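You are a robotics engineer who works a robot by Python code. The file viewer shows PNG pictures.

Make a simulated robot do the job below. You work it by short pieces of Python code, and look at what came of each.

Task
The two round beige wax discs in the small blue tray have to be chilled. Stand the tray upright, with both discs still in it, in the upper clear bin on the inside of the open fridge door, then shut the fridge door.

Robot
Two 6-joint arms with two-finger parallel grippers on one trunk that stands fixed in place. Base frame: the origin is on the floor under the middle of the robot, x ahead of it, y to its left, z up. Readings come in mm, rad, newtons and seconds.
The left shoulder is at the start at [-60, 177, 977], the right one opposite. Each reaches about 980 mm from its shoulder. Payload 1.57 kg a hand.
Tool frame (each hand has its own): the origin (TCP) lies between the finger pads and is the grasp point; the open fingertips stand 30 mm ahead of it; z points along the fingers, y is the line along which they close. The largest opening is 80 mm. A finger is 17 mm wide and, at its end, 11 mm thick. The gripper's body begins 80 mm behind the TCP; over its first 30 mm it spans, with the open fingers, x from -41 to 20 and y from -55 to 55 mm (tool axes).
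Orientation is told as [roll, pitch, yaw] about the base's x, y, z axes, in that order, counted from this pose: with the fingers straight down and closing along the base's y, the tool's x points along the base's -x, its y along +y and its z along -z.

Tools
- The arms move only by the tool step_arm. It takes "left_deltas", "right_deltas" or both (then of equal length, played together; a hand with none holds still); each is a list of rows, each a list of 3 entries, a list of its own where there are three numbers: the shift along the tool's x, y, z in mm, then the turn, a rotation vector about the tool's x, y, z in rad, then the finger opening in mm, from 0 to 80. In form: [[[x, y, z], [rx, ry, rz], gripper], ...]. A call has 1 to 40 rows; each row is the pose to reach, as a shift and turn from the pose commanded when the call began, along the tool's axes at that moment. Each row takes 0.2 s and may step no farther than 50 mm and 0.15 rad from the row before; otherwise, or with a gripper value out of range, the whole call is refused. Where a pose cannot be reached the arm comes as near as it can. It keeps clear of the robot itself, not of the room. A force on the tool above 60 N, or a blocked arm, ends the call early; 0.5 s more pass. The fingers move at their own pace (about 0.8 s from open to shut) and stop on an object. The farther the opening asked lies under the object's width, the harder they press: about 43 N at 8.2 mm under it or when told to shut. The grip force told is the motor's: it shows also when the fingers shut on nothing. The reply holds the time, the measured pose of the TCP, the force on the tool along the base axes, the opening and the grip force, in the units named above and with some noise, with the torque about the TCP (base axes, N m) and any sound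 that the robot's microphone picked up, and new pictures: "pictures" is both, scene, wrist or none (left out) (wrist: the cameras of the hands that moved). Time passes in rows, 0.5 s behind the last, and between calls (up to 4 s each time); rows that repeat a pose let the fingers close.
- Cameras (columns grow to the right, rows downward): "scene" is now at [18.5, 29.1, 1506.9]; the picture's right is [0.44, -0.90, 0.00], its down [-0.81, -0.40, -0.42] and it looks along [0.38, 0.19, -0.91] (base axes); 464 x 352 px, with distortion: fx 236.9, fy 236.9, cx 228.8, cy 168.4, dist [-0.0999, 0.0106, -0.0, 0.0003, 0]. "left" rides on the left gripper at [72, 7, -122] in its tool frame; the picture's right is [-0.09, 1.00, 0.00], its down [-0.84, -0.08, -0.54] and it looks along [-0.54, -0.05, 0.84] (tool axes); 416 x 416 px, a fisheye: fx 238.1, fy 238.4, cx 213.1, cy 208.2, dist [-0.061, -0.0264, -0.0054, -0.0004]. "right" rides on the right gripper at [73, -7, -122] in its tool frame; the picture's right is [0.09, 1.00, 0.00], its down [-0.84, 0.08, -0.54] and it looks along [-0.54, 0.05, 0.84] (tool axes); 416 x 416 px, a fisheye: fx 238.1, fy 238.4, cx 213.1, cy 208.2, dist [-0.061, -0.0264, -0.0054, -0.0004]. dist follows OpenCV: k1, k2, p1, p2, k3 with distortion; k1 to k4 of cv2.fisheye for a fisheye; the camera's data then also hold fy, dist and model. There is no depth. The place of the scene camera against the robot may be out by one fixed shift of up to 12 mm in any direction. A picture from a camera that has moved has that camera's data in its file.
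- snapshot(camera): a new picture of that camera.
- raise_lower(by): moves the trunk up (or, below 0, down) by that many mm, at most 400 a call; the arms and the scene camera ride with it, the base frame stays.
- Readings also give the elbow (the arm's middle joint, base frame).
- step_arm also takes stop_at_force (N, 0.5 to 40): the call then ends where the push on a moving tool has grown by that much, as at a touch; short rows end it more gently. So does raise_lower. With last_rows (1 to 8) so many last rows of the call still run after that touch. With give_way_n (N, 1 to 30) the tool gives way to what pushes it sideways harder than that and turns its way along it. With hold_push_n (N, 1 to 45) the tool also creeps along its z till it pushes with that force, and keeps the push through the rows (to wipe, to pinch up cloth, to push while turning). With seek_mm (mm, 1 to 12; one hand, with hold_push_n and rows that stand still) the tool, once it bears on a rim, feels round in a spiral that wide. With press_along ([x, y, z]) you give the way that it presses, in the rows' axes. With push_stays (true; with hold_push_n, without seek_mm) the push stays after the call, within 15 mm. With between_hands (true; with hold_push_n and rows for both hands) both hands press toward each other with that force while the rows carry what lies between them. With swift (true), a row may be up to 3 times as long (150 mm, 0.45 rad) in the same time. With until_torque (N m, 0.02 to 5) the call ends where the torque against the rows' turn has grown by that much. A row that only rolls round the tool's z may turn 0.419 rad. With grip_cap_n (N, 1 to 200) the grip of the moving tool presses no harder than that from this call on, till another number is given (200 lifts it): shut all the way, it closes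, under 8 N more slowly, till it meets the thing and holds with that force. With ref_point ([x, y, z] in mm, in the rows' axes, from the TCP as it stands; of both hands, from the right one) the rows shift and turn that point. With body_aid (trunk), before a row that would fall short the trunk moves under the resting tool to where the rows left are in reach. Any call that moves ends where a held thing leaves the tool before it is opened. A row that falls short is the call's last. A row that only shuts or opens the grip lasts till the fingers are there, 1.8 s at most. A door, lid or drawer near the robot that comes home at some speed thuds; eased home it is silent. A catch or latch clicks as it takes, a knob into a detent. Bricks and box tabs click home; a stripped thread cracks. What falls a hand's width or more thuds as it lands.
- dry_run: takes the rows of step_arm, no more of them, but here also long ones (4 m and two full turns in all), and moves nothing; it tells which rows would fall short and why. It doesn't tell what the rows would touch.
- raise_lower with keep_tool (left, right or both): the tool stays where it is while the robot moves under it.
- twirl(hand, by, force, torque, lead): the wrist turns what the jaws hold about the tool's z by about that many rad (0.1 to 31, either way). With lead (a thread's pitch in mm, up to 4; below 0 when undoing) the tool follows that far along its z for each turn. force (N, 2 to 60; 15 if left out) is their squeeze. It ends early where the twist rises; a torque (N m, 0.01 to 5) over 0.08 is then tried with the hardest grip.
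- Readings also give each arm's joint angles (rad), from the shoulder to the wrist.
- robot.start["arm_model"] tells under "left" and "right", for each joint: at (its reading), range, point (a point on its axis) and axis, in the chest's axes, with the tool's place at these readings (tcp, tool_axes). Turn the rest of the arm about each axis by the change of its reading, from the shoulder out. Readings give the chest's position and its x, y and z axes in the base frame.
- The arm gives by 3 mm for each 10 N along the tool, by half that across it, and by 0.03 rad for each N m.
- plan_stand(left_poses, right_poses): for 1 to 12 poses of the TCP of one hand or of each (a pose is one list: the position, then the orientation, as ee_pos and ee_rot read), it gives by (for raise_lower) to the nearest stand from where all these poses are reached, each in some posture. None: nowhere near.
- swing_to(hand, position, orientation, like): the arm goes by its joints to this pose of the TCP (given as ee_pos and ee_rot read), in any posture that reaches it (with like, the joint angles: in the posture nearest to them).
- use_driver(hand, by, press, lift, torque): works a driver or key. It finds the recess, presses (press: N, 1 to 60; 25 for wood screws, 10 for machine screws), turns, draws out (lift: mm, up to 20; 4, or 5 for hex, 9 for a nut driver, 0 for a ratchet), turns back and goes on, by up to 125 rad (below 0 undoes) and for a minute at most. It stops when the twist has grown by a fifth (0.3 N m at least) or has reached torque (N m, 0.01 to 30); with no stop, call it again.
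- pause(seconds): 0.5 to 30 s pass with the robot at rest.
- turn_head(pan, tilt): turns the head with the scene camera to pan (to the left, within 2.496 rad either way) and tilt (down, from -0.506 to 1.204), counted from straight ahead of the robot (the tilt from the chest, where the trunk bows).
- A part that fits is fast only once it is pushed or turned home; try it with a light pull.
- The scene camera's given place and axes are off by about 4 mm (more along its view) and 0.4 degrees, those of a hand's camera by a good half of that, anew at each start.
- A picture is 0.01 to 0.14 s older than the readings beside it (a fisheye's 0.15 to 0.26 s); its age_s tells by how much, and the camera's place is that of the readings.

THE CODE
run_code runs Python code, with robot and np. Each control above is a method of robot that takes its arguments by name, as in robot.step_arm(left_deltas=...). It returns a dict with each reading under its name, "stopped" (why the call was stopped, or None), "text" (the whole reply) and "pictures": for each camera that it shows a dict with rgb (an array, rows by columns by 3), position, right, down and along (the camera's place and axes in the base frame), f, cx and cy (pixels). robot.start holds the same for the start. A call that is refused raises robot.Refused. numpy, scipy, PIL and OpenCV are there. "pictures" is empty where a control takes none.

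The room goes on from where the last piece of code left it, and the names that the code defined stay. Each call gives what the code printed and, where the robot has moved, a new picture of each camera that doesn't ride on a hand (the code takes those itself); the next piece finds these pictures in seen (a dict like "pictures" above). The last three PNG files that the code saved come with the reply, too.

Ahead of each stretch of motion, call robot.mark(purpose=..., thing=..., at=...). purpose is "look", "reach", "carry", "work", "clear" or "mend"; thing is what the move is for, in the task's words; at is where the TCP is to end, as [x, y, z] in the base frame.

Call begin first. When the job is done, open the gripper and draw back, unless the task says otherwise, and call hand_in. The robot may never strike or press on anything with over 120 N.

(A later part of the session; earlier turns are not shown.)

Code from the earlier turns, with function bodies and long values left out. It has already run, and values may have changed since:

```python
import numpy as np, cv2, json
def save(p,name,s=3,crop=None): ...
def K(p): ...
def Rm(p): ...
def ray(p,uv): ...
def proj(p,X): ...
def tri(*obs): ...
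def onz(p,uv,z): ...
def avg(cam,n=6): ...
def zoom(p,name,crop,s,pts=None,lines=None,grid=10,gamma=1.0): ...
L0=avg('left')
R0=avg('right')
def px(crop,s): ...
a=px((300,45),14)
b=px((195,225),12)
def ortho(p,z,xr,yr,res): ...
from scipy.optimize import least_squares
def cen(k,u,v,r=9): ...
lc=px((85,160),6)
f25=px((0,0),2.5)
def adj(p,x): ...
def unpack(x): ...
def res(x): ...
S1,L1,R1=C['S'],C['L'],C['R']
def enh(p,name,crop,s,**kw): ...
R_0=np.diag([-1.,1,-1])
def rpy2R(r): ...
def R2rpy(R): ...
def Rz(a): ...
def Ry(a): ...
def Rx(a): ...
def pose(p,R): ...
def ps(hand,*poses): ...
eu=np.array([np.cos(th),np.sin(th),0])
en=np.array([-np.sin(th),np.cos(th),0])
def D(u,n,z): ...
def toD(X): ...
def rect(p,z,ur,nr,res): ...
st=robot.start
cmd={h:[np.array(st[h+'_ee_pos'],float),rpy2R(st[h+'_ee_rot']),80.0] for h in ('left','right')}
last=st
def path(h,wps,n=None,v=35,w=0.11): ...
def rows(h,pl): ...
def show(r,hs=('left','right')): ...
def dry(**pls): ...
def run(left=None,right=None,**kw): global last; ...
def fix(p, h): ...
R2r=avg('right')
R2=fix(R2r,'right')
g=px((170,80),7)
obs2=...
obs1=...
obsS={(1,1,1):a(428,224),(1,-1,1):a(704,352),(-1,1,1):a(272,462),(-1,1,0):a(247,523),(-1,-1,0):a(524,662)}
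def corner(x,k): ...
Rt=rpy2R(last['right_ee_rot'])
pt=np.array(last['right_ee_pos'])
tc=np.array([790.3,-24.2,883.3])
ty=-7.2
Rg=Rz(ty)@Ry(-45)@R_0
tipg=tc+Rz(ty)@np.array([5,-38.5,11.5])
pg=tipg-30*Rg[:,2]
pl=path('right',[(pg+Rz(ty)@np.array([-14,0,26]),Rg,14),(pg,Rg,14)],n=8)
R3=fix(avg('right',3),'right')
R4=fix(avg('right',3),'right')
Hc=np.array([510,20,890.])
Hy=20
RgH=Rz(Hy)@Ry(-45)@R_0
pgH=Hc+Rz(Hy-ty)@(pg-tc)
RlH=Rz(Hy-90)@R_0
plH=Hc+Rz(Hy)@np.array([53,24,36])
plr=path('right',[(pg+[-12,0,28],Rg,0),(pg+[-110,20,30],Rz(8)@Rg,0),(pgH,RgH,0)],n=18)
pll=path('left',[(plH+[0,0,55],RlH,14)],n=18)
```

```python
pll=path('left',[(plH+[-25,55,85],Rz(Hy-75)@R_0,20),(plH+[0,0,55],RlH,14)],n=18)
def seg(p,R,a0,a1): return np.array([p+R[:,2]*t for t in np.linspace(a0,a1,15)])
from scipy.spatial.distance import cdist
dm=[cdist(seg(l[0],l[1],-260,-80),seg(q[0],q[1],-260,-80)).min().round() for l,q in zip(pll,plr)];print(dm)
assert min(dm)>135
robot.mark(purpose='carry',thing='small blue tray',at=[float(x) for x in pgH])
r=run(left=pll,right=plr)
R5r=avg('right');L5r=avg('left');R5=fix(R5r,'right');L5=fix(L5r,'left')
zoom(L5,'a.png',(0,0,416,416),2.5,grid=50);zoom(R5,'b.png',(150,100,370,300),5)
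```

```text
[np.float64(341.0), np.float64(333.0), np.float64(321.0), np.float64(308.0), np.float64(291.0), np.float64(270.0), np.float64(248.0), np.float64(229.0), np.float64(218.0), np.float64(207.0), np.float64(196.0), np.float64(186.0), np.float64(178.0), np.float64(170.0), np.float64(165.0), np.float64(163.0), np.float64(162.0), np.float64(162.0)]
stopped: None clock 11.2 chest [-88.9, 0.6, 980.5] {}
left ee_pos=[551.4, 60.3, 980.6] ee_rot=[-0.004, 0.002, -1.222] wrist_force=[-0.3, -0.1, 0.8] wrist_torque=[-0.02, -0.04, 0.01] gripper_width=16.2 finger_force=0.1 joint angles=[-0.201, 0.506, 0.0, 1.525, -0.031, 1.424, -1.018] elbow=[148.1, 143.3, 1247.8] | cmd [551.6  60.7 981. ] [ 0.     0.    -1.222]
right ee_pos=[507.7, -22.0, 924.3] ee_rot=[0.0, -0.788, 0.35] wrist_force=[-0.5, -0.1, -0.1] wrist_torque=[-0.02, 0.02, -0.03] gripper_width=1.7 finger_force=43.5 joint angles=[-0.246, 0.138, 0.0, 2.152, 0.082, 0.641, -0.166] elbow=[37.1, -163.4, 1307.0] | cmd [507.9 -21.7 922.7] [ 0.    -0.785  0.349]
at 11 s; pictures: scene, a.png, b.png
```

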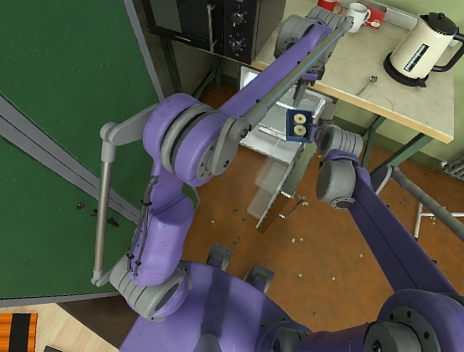

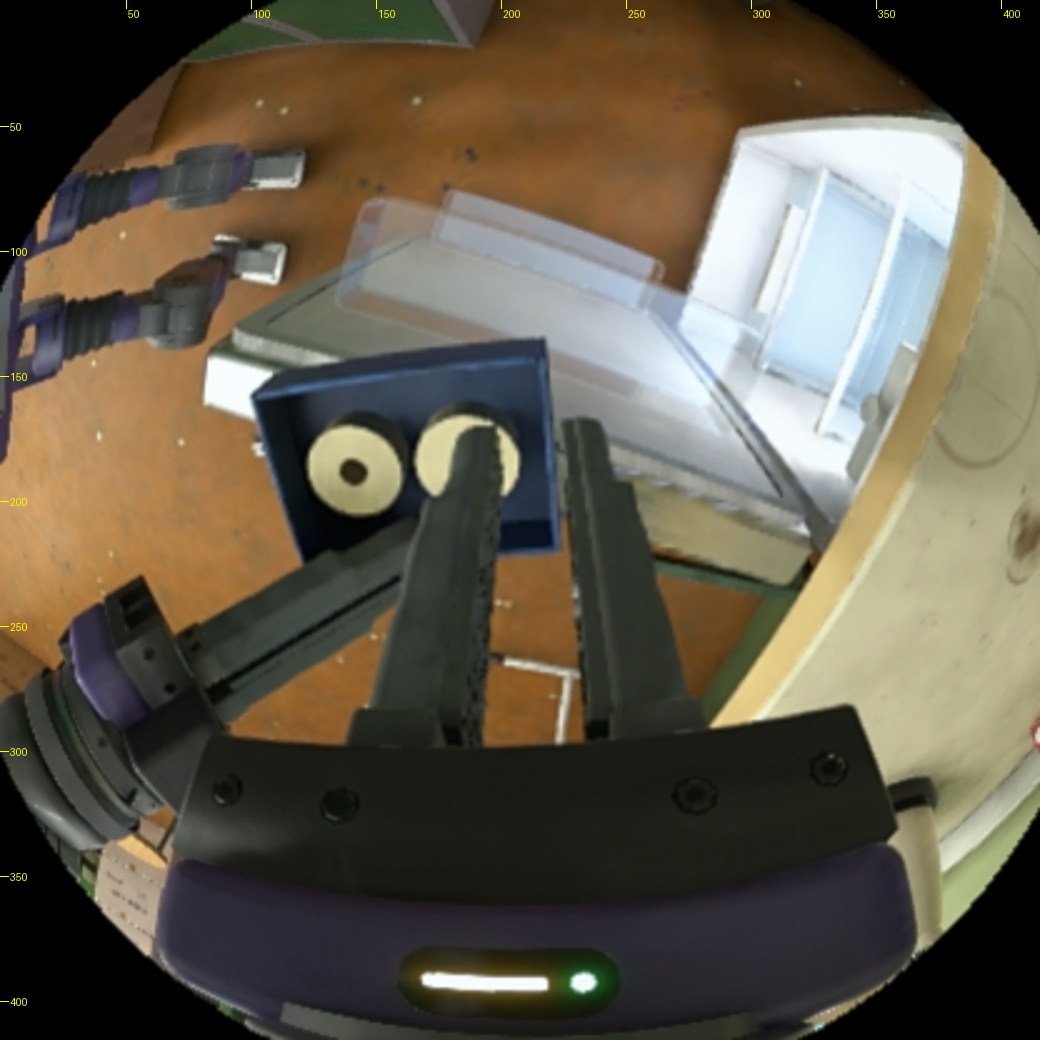

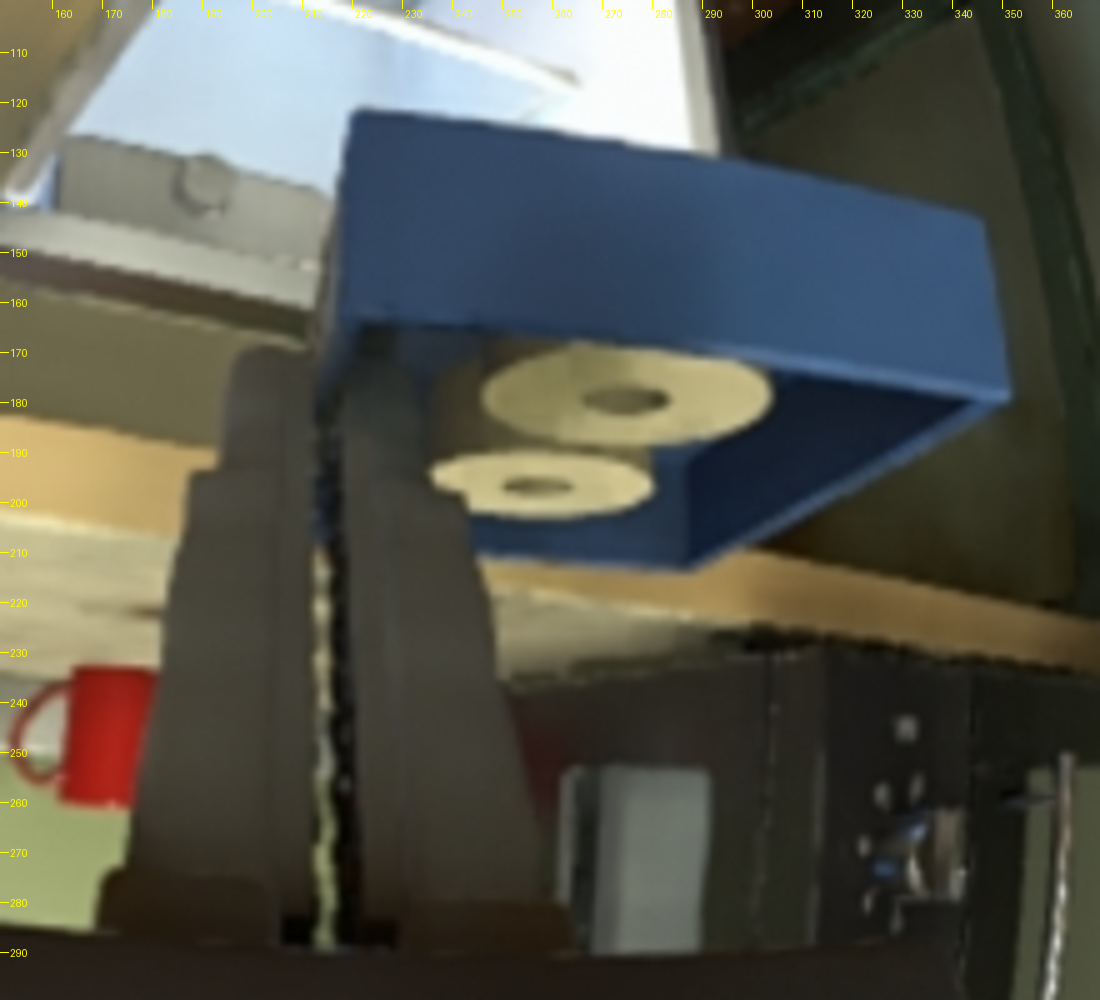

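```python
print(robot.snapshot(camera='left')['text'])
R5r=avg('right');L5r=avg('left',10);R5=fix(R5r,'right');L5=fix(L5r,'left')
print(L5r['position'],cmd['left'][0]+cmd['left'][1]@[72,7,-122])
zoom(L5,'a.png',(90,120,260,240),7);zoom(R5,'b.png',(150,100,370,230),5);enh(L5,'c.png',(75,60,340,240),4.5)
```

```text
taken
[ 533.8  130.3 1099.9] [ 533.54762349  130.73170019 1103.        ]
at 11 s; pictures: a.png, b.png, c.png
```

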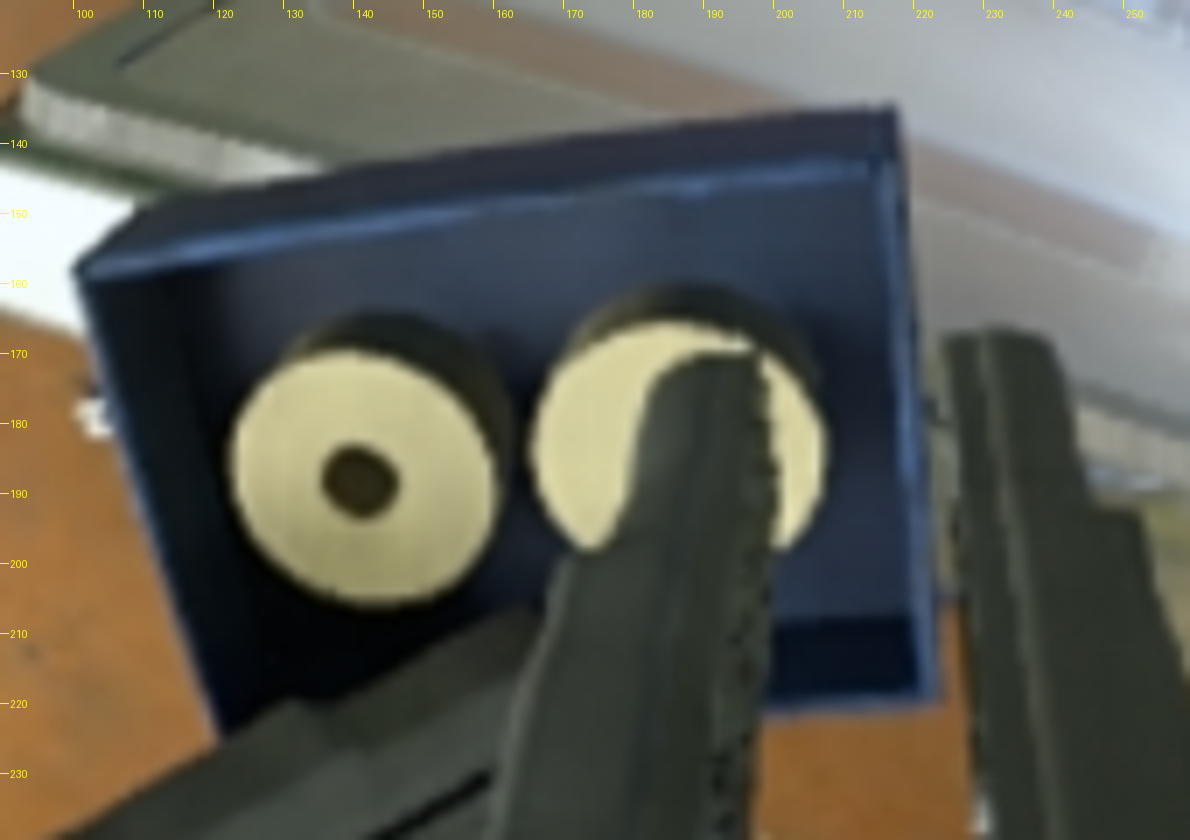

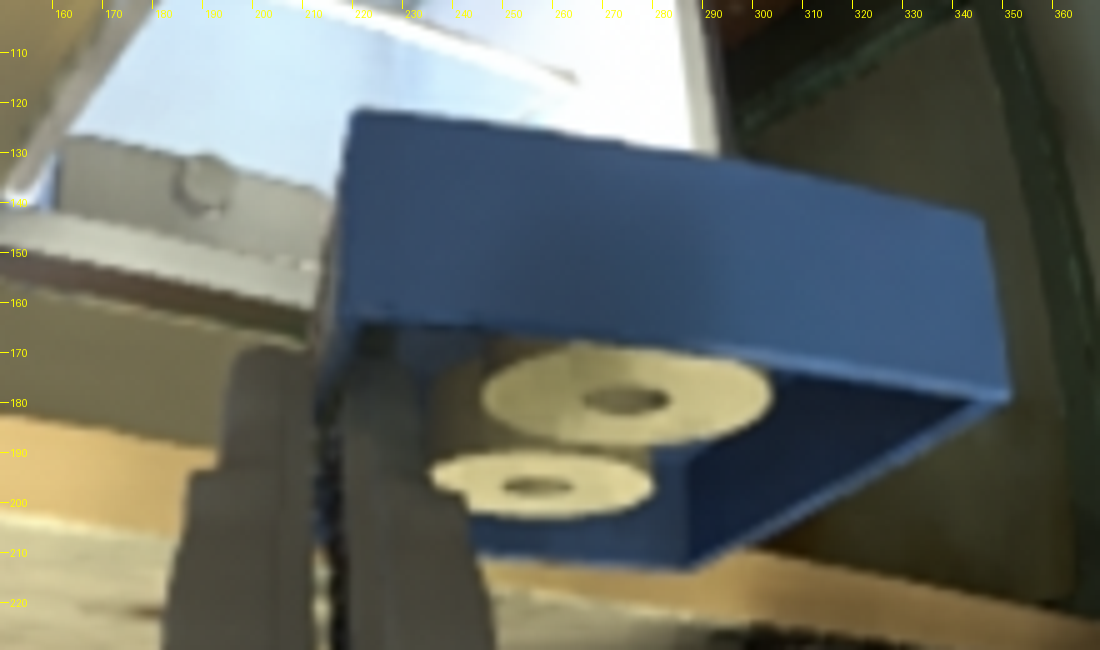

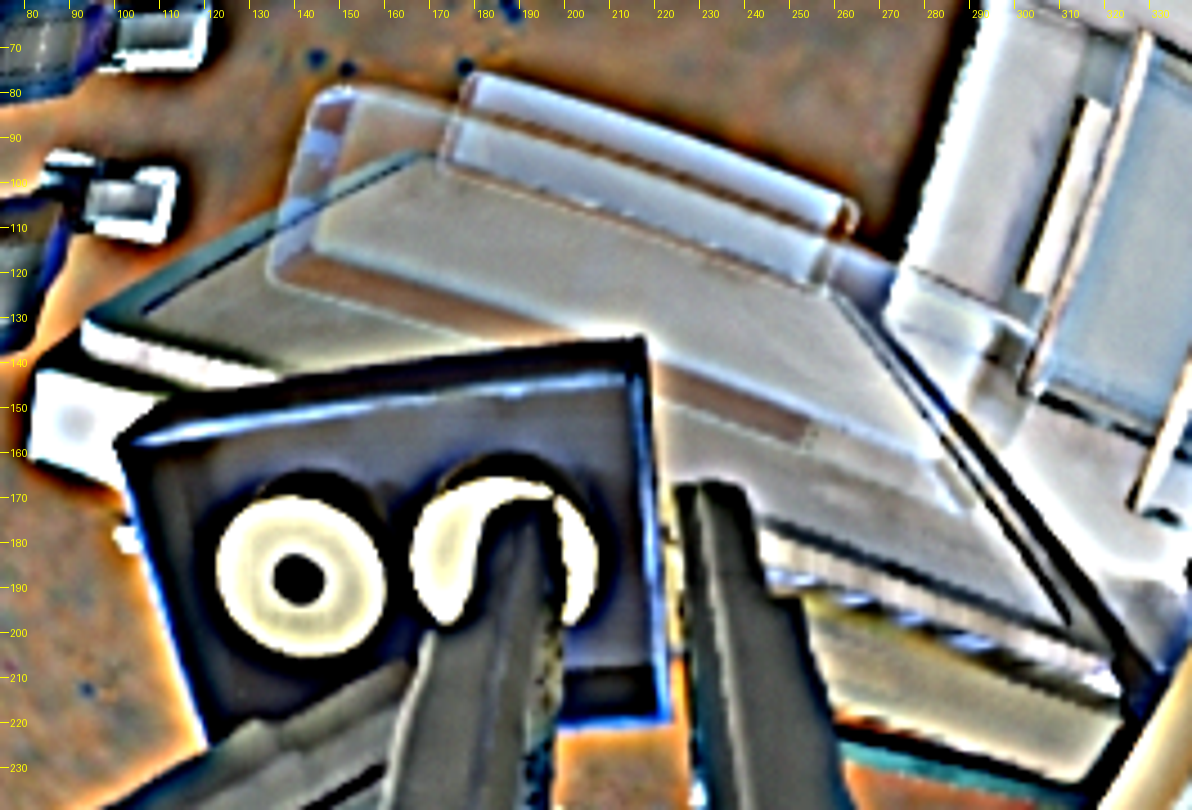

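```python
h5=px((90,120),7);k5=px((150,100),5);e5=px((75,60),4.5)
oL={(-1,1,1):h5(70,266),(-1,1,0):h5(140,203),(1,1,0):h5(898,103),(1,1,1):h5(902,152),(1,-1,1):h5(942,706)}
oR={(-1,-1,0):k5(354,106),(-1,1,0):k5(986,216),(-1,1,1):k5(1013,399),(-1,-1,1):k5(335,312),(1,1,1):k5(690,573)}
def cor2(x,k): return x[:3]+Rz(x[3])@Ry(x[7])@Rx(x[8])@np.array([k[0]*x[4]/2,k[1]*x[5]/2,k[2]*x[6]])
for nm,(A_,B_) in {'fixed':(L5,R5),'raw':(L5r,R5r)}.items():
    def rs(x):
        o=[(x[4]-108.5)/1.5,(x[5]-77)/0.8]+list(x[9:12]/3)
        for k,uv in oL.items(): o+=list((proj(A_,cor2(x,k))[0]-uv)*2)
        for k,uv in oR.items(): o+=list((proj(B_,cor2(x,k)+x[9:12])[0]-uv)*2)
        return o
    s_=least_squares(rs,[510,20,890,20,108,77,23,0,0,0,0,0]); x=s_.x; print(nm,x.round(1),np.abs(s_.fun).max().round(2))
    Rl=rpy2R(last['left_ee_rot']);pl_=np.array(last['left_ee_pos'])
    tl=lambda X:(Rl.T@(X-pl_)).round(1)
    print(' corners in left tool',{k:tl(cor2(x,k)) for k in [(1,1,1),(1,-1,1),(1,1,0),(-1,1,1)]})
    print(' cam',tl(A_['position']))
    for uv in (h5(762,352),h5(943,336),h5(780,550),h5(958,530),h5(757,830),h5(973,815)):
        o,d=ray(A_,uv); o=Rl.T@(o-pl_); d=Rl.T@d; print('  ',(o+d*(8.5-o[0])/d[0]).round(1),(o+d*(30-o[2])/d[2]).round(1))
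    print(' disc edge',[tl(onz(A_,h5(*q),x[2]+17)) for q in [(828,445),(790,365),(670,319),(530,445)]])
    if nm=='fixed': TH=x
for P in (L1,L0):
    Rl0=rpy2R(st['left_ee_rot']);p0=np.array(st['left_ee_pos'])
    for uv in (lc(412,90),lc(1118,28)):
        o,d=ray(P,uv); o=Rl0.T@(o-p0); d=Rl0.T@d; print('open tip',(o+d*(8.5-o[0])/d[0]).round(1),(o+d*(30-o[2])/d[2]).round(1))
def binlines(n0=56,n1=156,z0=560,z1=630,u0=52,u1=412):
    Ls=[]
    for z in (z0,z1):
        q=[D(u0,n0,z),D(u1,n0,z),D(u1,n1,z),D(u0,n1,z)]; Ls+=[(q[i],q[(i+1)%4]) for i in range(4)]
    return Ls
enh(L5,'c.png',(75,60,340,240),4.5,lines=binlines()+[(D(0,0,752),D(470,0,752)),(D(10,57,742),D(460,57,742))])
```

```text
fixed [ 5.145e+02  2.120e+01  8.889e+02  1.970e+01  1.079e+02  7.800e+01
  2.380e+01  2.000e-01 -3.000e-01 -2.700e+00 -1.000e+00 -1.200e+00] 1.57
 corners in left tool {(1, 1, 1): array([14.5,  6.5, 68.4]), (1, -1, 1): array([-63.4,   6. ,  67.8]), (1, 1, 0): array([14.4,  6.5, 92.2]), (-1, 1, 1): array([  15.2, -101.4,   68.3])}
 cam [  71.2    7.2 -118. ]
   [ 8.5 -8.2 27.3] [ 7.3 -8.5 30. ]
   [ 8.5  9.1 27.5] [ 7.4  9.1 30. ]
   [  8.5  -4.8 -10.3] [-15.   -9.3  30. ]
   [ 8.5  8.6 -9.4] [-14.3   9.2  30. ]
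   [  8.5  -4.8 -42.7] [-52.1 -16.5  30. ]
   [  8.5   8.  -42.7] [-52.1   8.6  30. ]
 disc edge [array([-25.9,  -6.2,  74.7]), array([-14.1,  -9.9,  74.7]), array([ -6.3, -24.2,  74.8]), array([-22. , -45.3,  74.8])]
raw [ 5.139e+02  2.250e+01  8.899e+02  1.970e+01  1.079e+02  7.780e+01
  2.380e+01  1.000e-01 -4.000e-01 -1.000e-01 -2.000e+00 -1.200e+00] 1.48
 corners in left tool {(1, 1, 1): array([15.9,  6.3, 67.2]), (1, -1, 1): array([-61.8,   5.9,  66.5]), (1, 1, 0): array([15.7,  6.3, 91. ]), (-1, 1, 1): array([  16.5, -101.7,   67.5])}
 cam [  72.     6.9 -119.2]
   [ 8.5 -8.7 29.1] [ 8.1 -8.8 30. ]
   [ 8.5  8.9 29.3] [ 8.2  8.9 30. ]
   [ 8.5 -5.2 -9.4] [-14.3  -9.6  30. ]
   [ 8.5  8.4 -8.5] [-13.6   9.   30. ]
   [  8.5  -5.3 -42.5] [-51.6 -16.8  30. ]
   [  8.5   7.7 -42.5] [-51.6   8.5  30. ]
 disc edge [array([-24.4,  -6.4,  73.7]), array([-12.7, -10. ,  73.7]), array([ -4.9, -24.4,  73.8]), array([-20.5, -45.4,  73.8])]
open tip [  8.5 -43.2  29.1] [  8.1 -43.5  30. ]
open tip [ 8.5 39.1 30. ] [ 8.5 39.1 30. ]
open tip [  8.5 -44.3  30.9] [  8.9 -44.   30. ]
open tip [ 8.5 39.5 31.9] [ 9.3 39.1 30. ]
at 11 s; pictures: c.png
```

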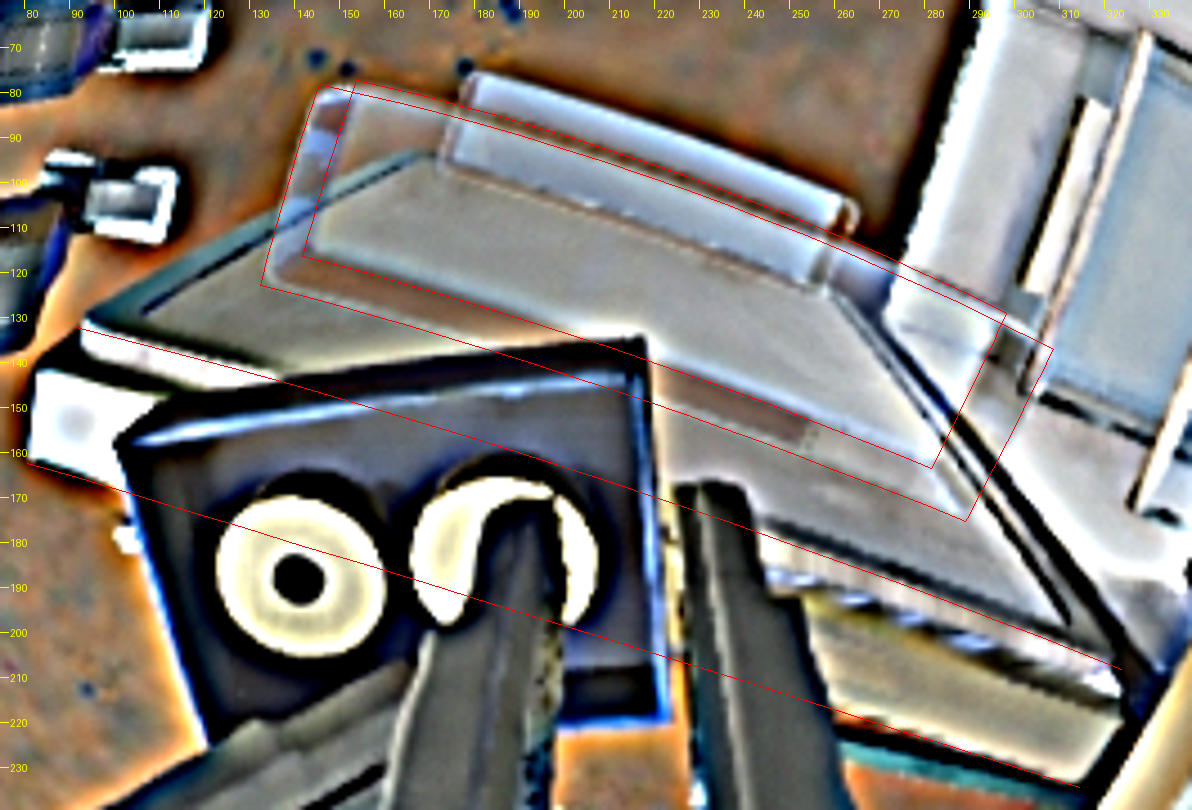

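```python
plg=cmd['left'][0]+RlH@np.array([1.8,5.2,55.5])
pl=path('left',[(cmd['left'][0]+RlH@np.array([1.8,5.2,28]),RlH,14),(plg,RlH,14)],n=7)
robot.mark(purpose='reach',thing='small blue tray',at=[float(x) for x in plg])
r=run(left=pl,stop_at_force=4)
L6=fix(avg('left',3),'left');R6=fix(avg('right',3),'right')
zoom(L6,'a.png',(50,130,290,290),5);zoom(R6,'b.png',(150,100,370,260),5)
```

```text
stopped: None clock 14.1 chest [-88.9, 0.6, 980.5] {}
left ee_pos=[557.4, 62.9, 924.1] ee_rot=[-0.004, 0.002, -1.222] wrist_force=[-0.3, 0.4, 0.2] wrist_torque=[0.01, 0.02, 0.0] gripper_width=16.2 finger_force=0.1 joint angles=[-0.192, 0.552, 0.0, 1.67, -0.03, 1.422, -1.025] elbow=[159.3, 140.6, 1239.0] | cmd [555.9  64.1 925.5] [ 0.     0.    -1.222]
at 14 s; pictures: scene, a.png, b.png
```

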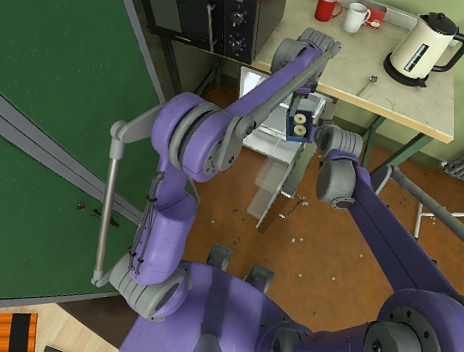

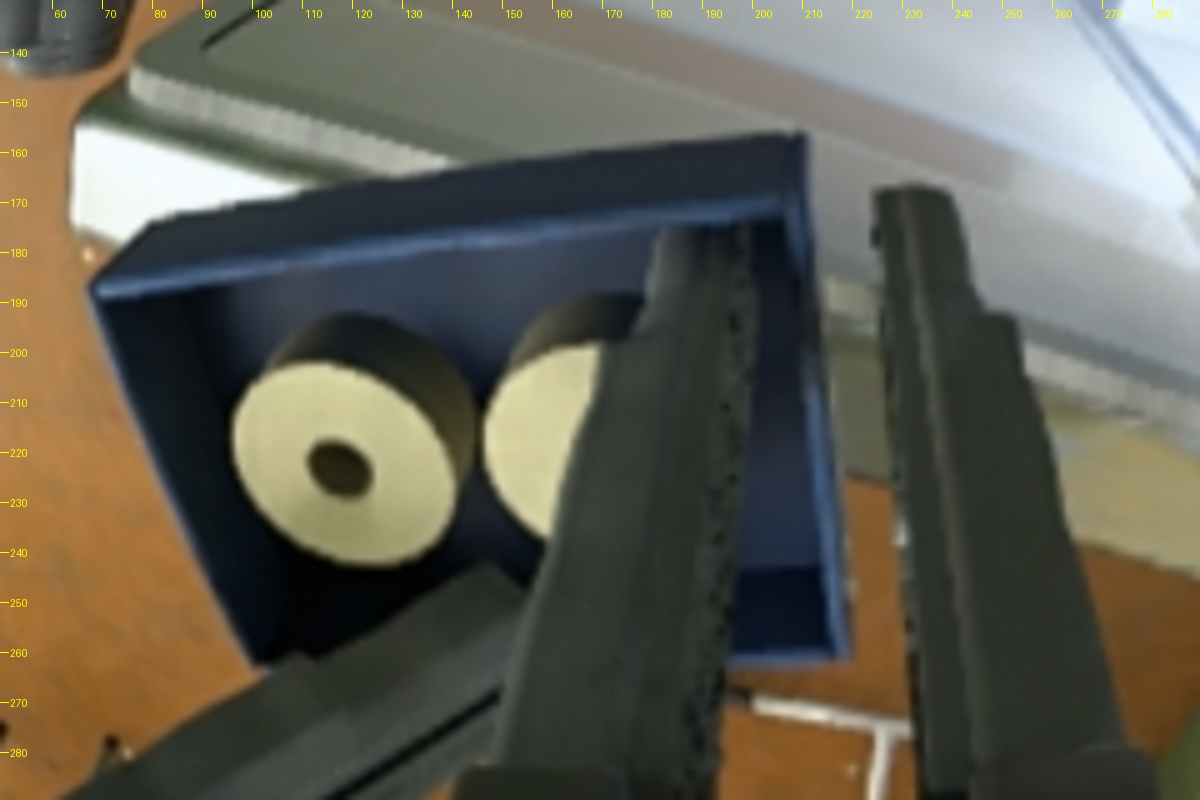

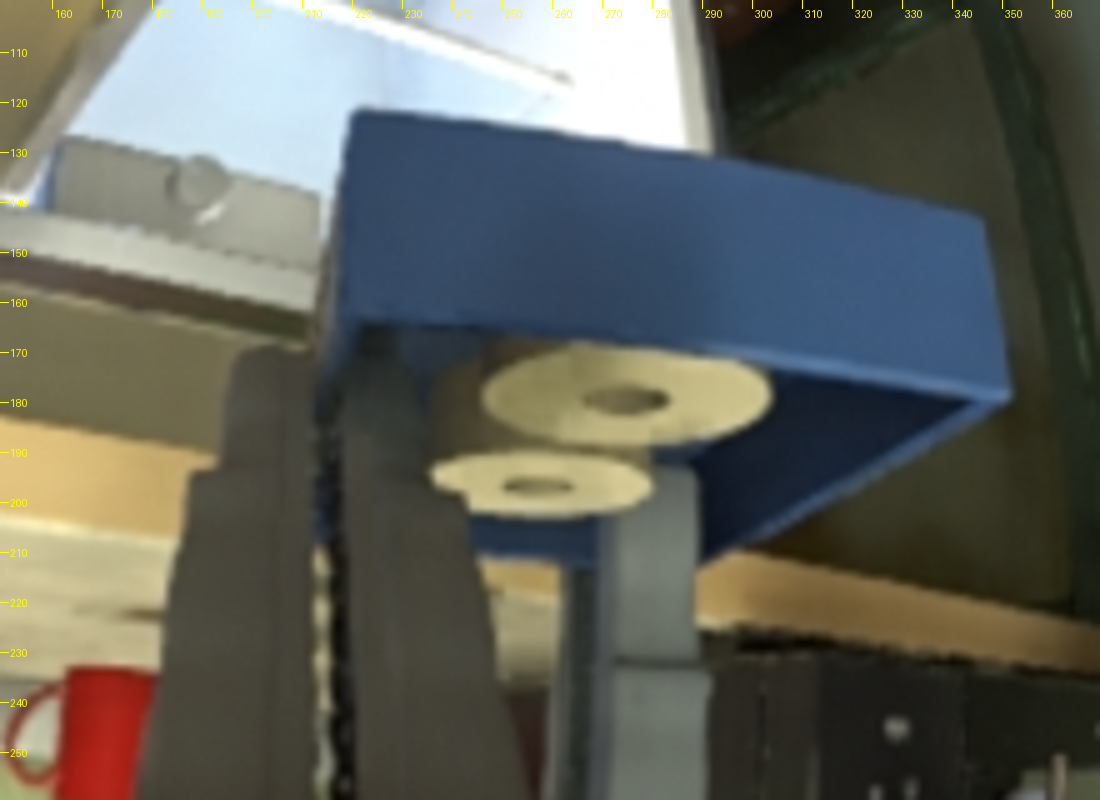

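```python
plg2=plg+RlH@np.array([0,-1.5,0])
r=run(left=[(plg2,RlH,0)]*3); show(r,('right',))
L6=fix(avg('left',3),'left')
zoom(L6,'a.png',(50,130,290,290),5)
```

```text
stopped: None clock 14.8 chest [-88.8, 0.6, 980.5] {}
left ee_pos=[554.6, 63.4, 924.8] ee_rot=[-0.003, 0.0, -1.219] wrist_force=[1.6, -0.2, 0.9] wrist_torque=[0.0, -0.07, 0.04] gripper_width=1.9 finger_force=43.0 joint angles=[-0.194, 0.545, 0.0, 1.676, -0.03, 1.422, -1.023] elbow=[159.8, 141.1, 1240.7] | cmd [554.5  63.6 925.5] [ 0.     0.    -1.222]
stopped: None clock 14.8 chest [-88.8, 0.6, 980.5] {}
right ee_pos=[507.4, -21.9, 923.9] ee_rot=[0.0, -0.783, 0.352] wrist_force=[-2.1, 0.7, -0.7] wrist_torque=[-0.06, 0.11, 0.11] gripper_width=1.7 finger_force=42.9 joint angles=[-0.246, 0.138, 0.0, 2.15, 0.086, 0.644, -0.173] elbow=[37.1, -163.4, 1307.0] | cmd [507.9 -21.7 922.7] [ 0.    -0.785  0.349]
at 15 s; pictures: scene, a.png
```

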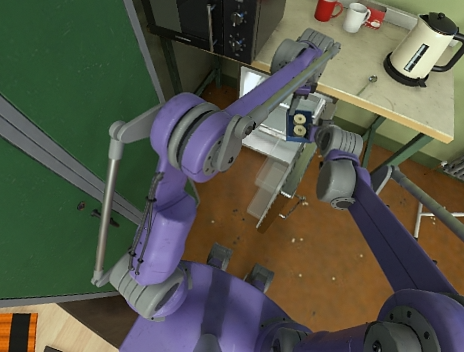

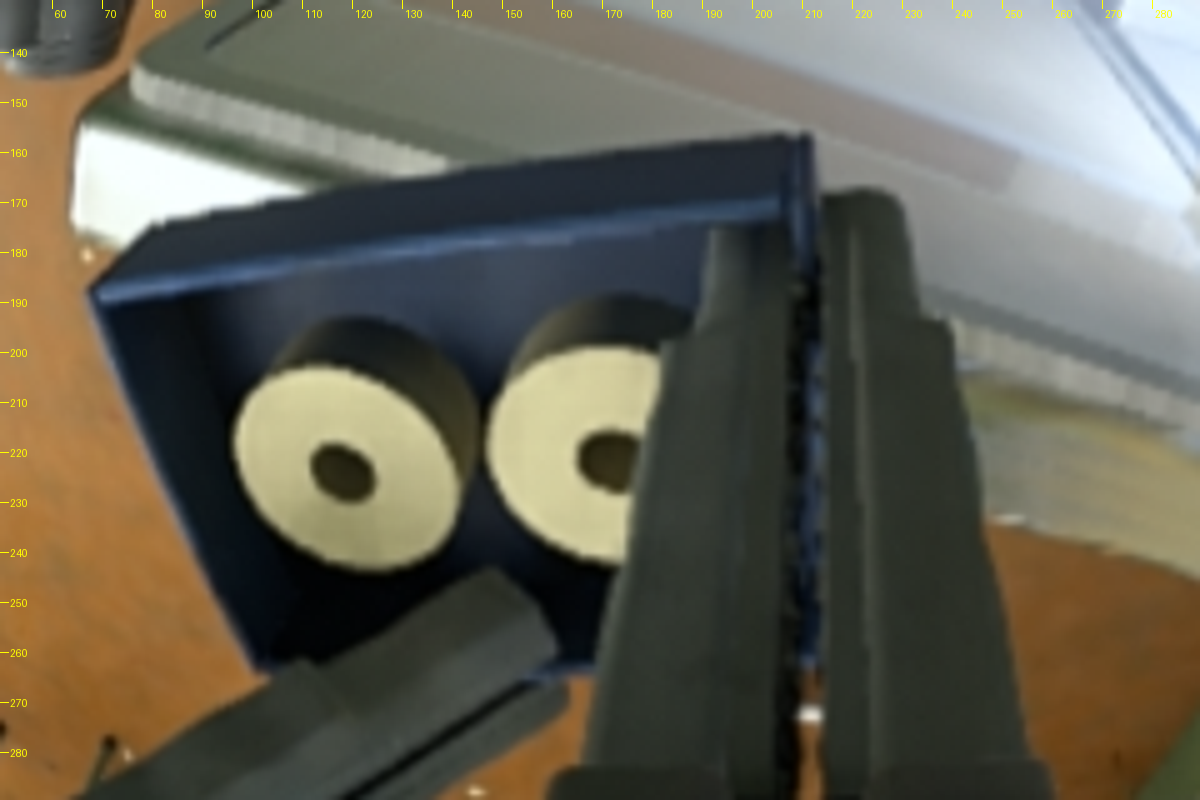

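```python
hinge=np.array([788,-71,0.])
def pushpose(phi,off=0,rad=260,z=690):
    # phi: degrees closed from the present door angle; 84.9 is shut
    Q=Rz(-phi); tipp=hinge+Q@(-rad*eu-(22.5+off)*en)+[0,0,z]
    R=Rz(55-45*phi/85)@Ry(-60)@R_0
    return tipp-30*R[:,2],R
pw,Rw=pushpose(0,45)
out=pgH+Rz(Hy)@np.array([-22,0,32])
plr=[(pgH,RgH,14)]*2+path('right',[(out,RgH,14),(out+[-25,-95,-15],Rz(30)@Ry(-48)@R_0,14),(pw+[0,-15,90],Rz(48)@Ry(-56)@R_0,3),(pw,Rw,3)],n=20)
RlB=Rz(-95.1)@R_0
pll=[(plg2,RlH,0)]*8+path('left',[(D(215,150,825),RlB,0),(D(225,132,688),RlB,0)],n=14)
r=dry(left=pll,right=plr)
for l,q in zip(pll,plr): print(toD(l[0]),toD(q[0]+30*q[1][:,2]),toD(q[0]+q[1]@[95,0,-122]),(Rz(-Hy)@(q[0]-pgH)).round())
print([ps('right',pushpose(f)) for f in (0,30,60,85,90)])
```

```text
every row is in reach
[205.1 136.7 925.5] [185.6  56.6 901.5] [ 27.4 -17.5 941.8] [0. 0. 0.]
[205.1 136.7 925.5] [185.6  56.6 901.5] [ 27.4 -17.5 941.8] [0. 0. 0.]
[205.1 136.7 925.5] [183.9  56.3 904.6] [ 25.7 -17.7 944.9] [-2.  1.  3.]
[205.1 136.7 925.5] [179.1  55.2 913.7] [ 21.  -18.9 954. ] [-6.  2. 12.]
[205.1 136.7 925.5] [172.3  52.1 926.3] [ 14.1 -22.  966.6] [-14.   2.  25.]
[205.1 136.7 925.5] [165.3  46.9 933.5] [  7.2 -27.5 973.7] [-22.  -0.  32.]
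[205.1 136.7 925.5] [159.1  33.6 932.9] [  3.5 -46.5 971.2] [-34. -10.  31.]
[205.1 136.7 925.5] [153.6   7.7 930.5] [ 9.000e-01 -7.890e+01  9.667e+02] [-50. -32.  28.]
[205.4 137.5 923.1] [149.7 -23.2 926.2] [ 6.000e-01 -1.166e+02  9.601e+02] [-67. -60.  24.]
[206.2 139.7 916.2] [148.2 -44.7 920.4] [   3.3 -145.4  951.8] [-78. -80.  18.]
[207.4 142.5 905.1] [151.7 -51.6 908.9] [  12.2 -160.8  936.1] [-77. -89.   6.]
[209.  145.4 890. ] [161.4 -56.7 886.5] [  28.  -174.3  909. ] [-71. -99. -17.]
[210.9 147.8 871.2] [173.8 -60.1 857. ] [  47.1 -185.6  874.9] [ -61. -109.  -47.]
[212.9 149.4 849.4] [185.  -61.8 825.1] [  65.4 -194.7  838.4] [ -52. -116.  -80.]
[215.  150.  825.4] [191.9 -62.2 795.1] [  79.6 -201.6  804.1] [ -45. -121. -110.]
[217.  149.2 799.6] [192.8 -61.3 770.3] [  86.9 -205.8  775.4] [ -44. -122. -136.]
[219.1 146.8 773. ] [192.2 -58.7 748.4] [  90.7 -206.5  750.3] [ -43. -120. -158.]
[221.  143.2 747.2] [191.5 -55.  729. ] [  94.  -205.4  728.2] [ -42. -117. -178.]
[222.6 139.2 723.9] [190.8 -50.9 712.9] [  96.7 -203.4  709.8] [ -41. -114. -194.]
[223.9 135.6 705.1] [190.2 -47.4 700.6] [  98.7 -201.4  695.8] [ -40. -111. -207.]
[224.7 133.  692.5] [189.8 -45.  692.7] [ 100.  -200.   686.8] [ -39. -109. -215.]
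[225. 132. 688.] [189.7 -44.1 690. ] [ 100.4 -199.4  683.7] [ -39. -108. -218.]
[0.0, 0.0, 0.0, 0.0, None]
at 15 s; pictures: scene
```

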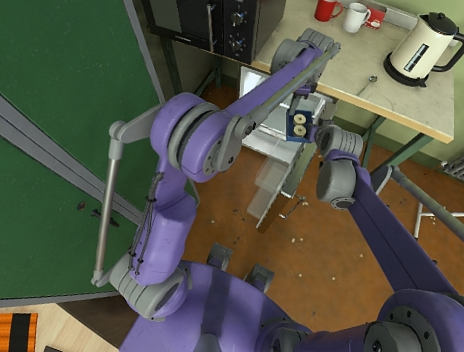

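```python
def pushpose(phi,off=0,rad=240,z=695):
    Q=Rz(-phi); tipp=hinge+Q@(-rad*eu-(22.5+off)*en)+[0,0,z]
    R=Rz(55-41*phi/85)@Ry(-60-6*phi/85)@R_0
    return tipp-30*R[:,2],R
print([ps('right',pushpose(f)) for f in (0,85,90,95)])
pw,Rw=pushpose(0,45)
plr=[(pgH,RgH,14)]*2+path('right',[(out,RgH,14),(out+[-20,-95,-15],Rz(30)@Ry(-48)@R_0,14),(pw+[0,-15,90],Rz(48)@Ry(-56)@R_0,3),(pw,Rw,3)],n=20)
plr=[(p,R,14 if i<10 else g_) for i,(p,R,g_) in enumerate(plr)]
robot.mark(purpose='carry',thing='small blue tray to the upper clear bin',at=[float(x) for x in pll[-1][0]])
r=run(left=pll,right=plr)
L7r=avg('left',10);L7=fix(L7r,'left');S7=fix(avg('scene'),'scene')
zoom(L7,'a.png',(0,0,416,416),2.7,grid=50);zoom(L7,'b.png',(0,40,416,320),3,grid=20,lines=binlines());zoom(S7,'c.png',(220,70,350,220),7)
```

```text
[0.0, 0.0, 0.0, None]
stopped: None clock 19.9 chest [-88.9, 0.6, 980.5] {}
left ee_pos=[574.4, 56.7, 687.3] ee_rot=[0.003, 0.004, -1.66] wrist_force=[0.1, -0.4, 0.0] wrist_torque=[0.04, -0.07, -0.04] gripper_width=1.9 finger_force=43.3 joint angles=[-0.187, 0.955, 0.0, 2.14, -0.033, 1.415, -1.47] elbow=[243.3, 123.1, 1130.6] | cmd [573.8  57.2 688. ] [ 0.    0.   -1.66]
right ee_pos=[526.6, -136.9, 711.4] ee_rot=[0.008, -1.044, 0.952] wrist_force=[0.6, 0.7, -0.8] wrist_torque=[0.01, -0.01, 0.0] gripper_width=3.9 finger_force=0.1 joint angles=[0.232, 0.923, 0.0, 2.702, 1.096, 1.169, -1.508] elbow=[235.5, -238.9, 1143.0] | cmd [ 528.  -138.2  710. ] [ 0.    -1.047  0.96 ]
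at 20 s; pictures: scene, a.png, b.png, c.png
```

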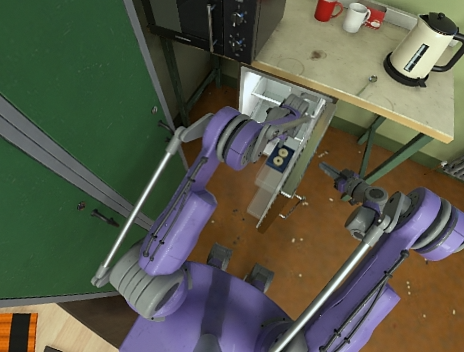

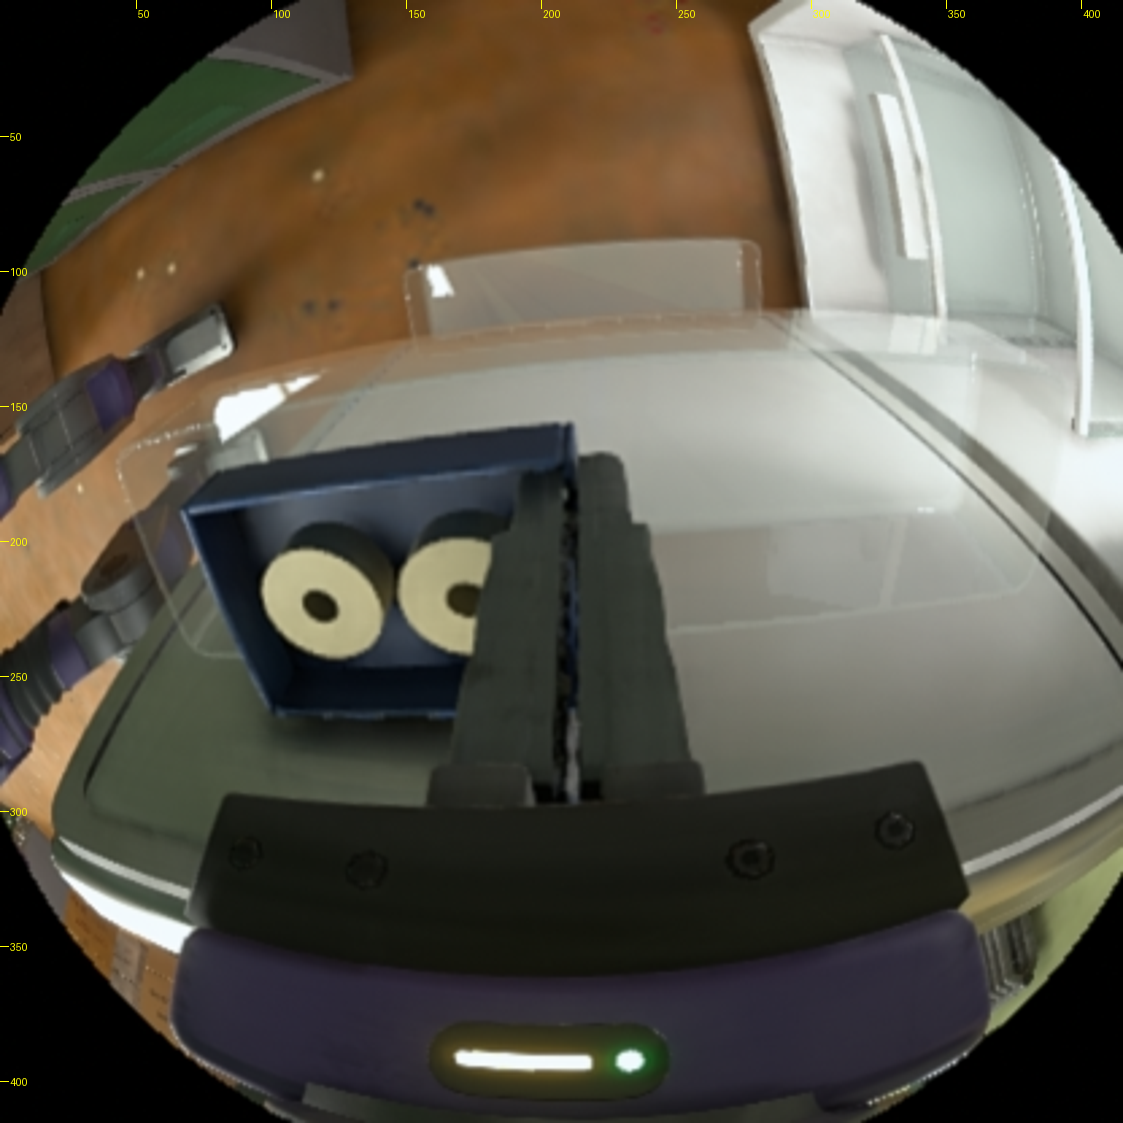

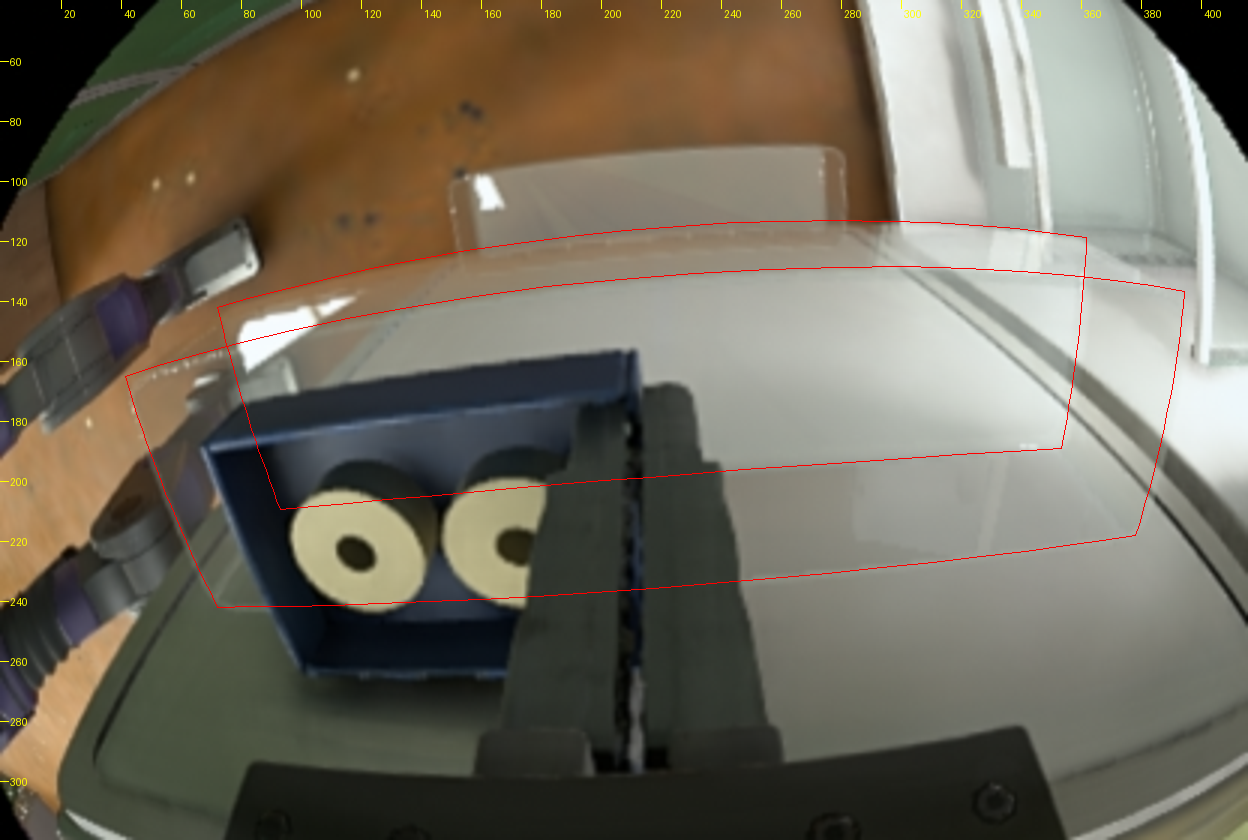

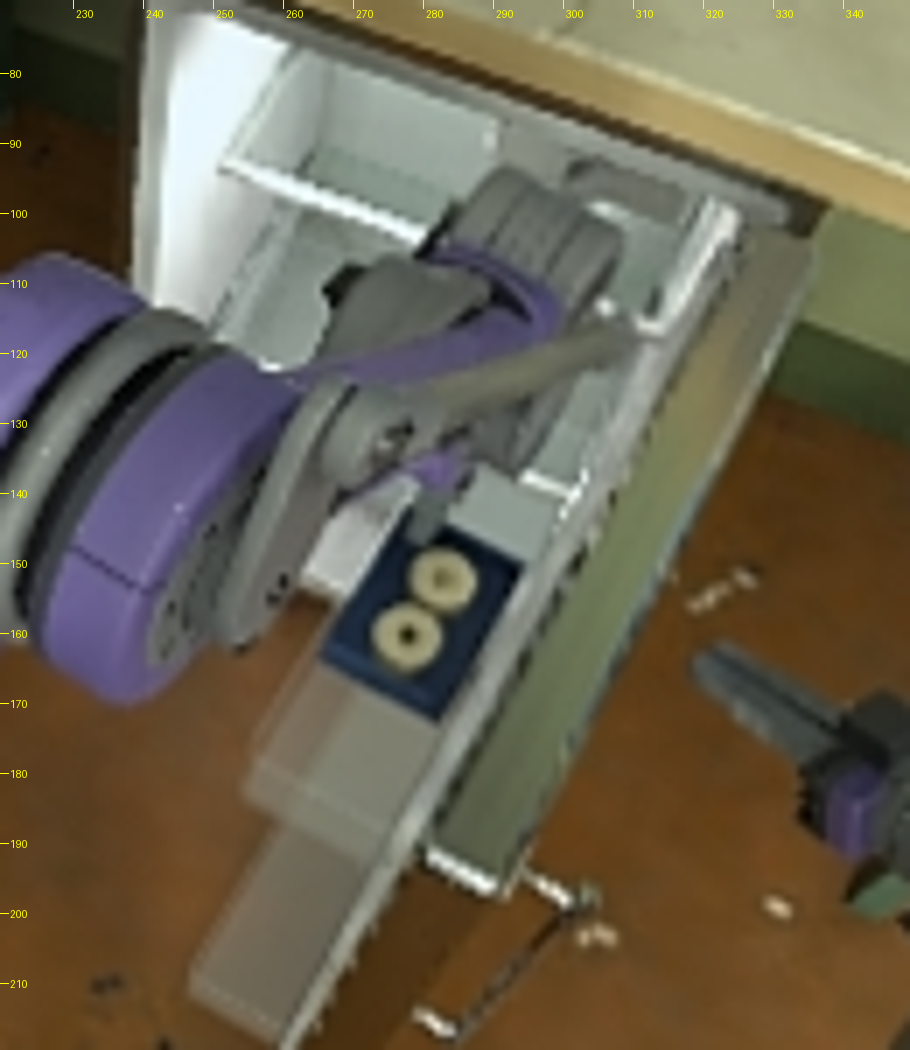

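```python
m7=px((0,40),3)
oL={(-1,1,1):m7(201,445),(-1,1,0):m7(238,403),(1,1,0):m7(638,349),(1,1,1):m7(641,388),(-1,-1,1):m7(302,678)}
def rs(x):
    y=np.r_[x[:4],108,77.6,23.8,x[4:6]]
    o=list(x[4:6]/0.7)
    for k,uv in oL.items(): o+=list((proj(L7,cor2(y,k))[0]-uv)*2)
    return o
s_=least_squares(rs,[520,35,652,-5,0,0]);x=s_.x;y=np.r_[x[:4],108,77.6,23.8,x[4:6]];print(x.round(1),np.abs(s_.fun).max())
print({k:toD(cor2(y,k)) for k in [(-1,-1,0),(1,-1,0),(1,1,0),(-1,1,0)]})
print('rod end',[toD(onz(S7,(310,119),z)) for z in (880,920,960)])
enh(L7,'a.png',(0,80,416,280),3,grid=20)
pl=path('left',[(D(225,131,592),RlB,0)],n=10);r=dry(left=pl)
```

```text
[ 5.189e+02  3.590e+01  6.527e+02 -5.300e+00  6.000e-01 -3.000e-01] 1.4557225773980065
{(-1, -1, 0): array([118.1,  67.3, 653.4]), (1, -1, 0): array([226.1,  66.9, 652.3]), (1, 1, 0): array([226.3, 144.5, 651.9]), (-1, 1, 0): array([118.3, 144.9, 653.1])}
rod end [array([226.2,  68. , 880. ]), array([191.6,  66.8, 920. ]), array([157.1,  65.7, 960. ])]
every row is in reach
at 20 s; pictures: scene, a.png
```

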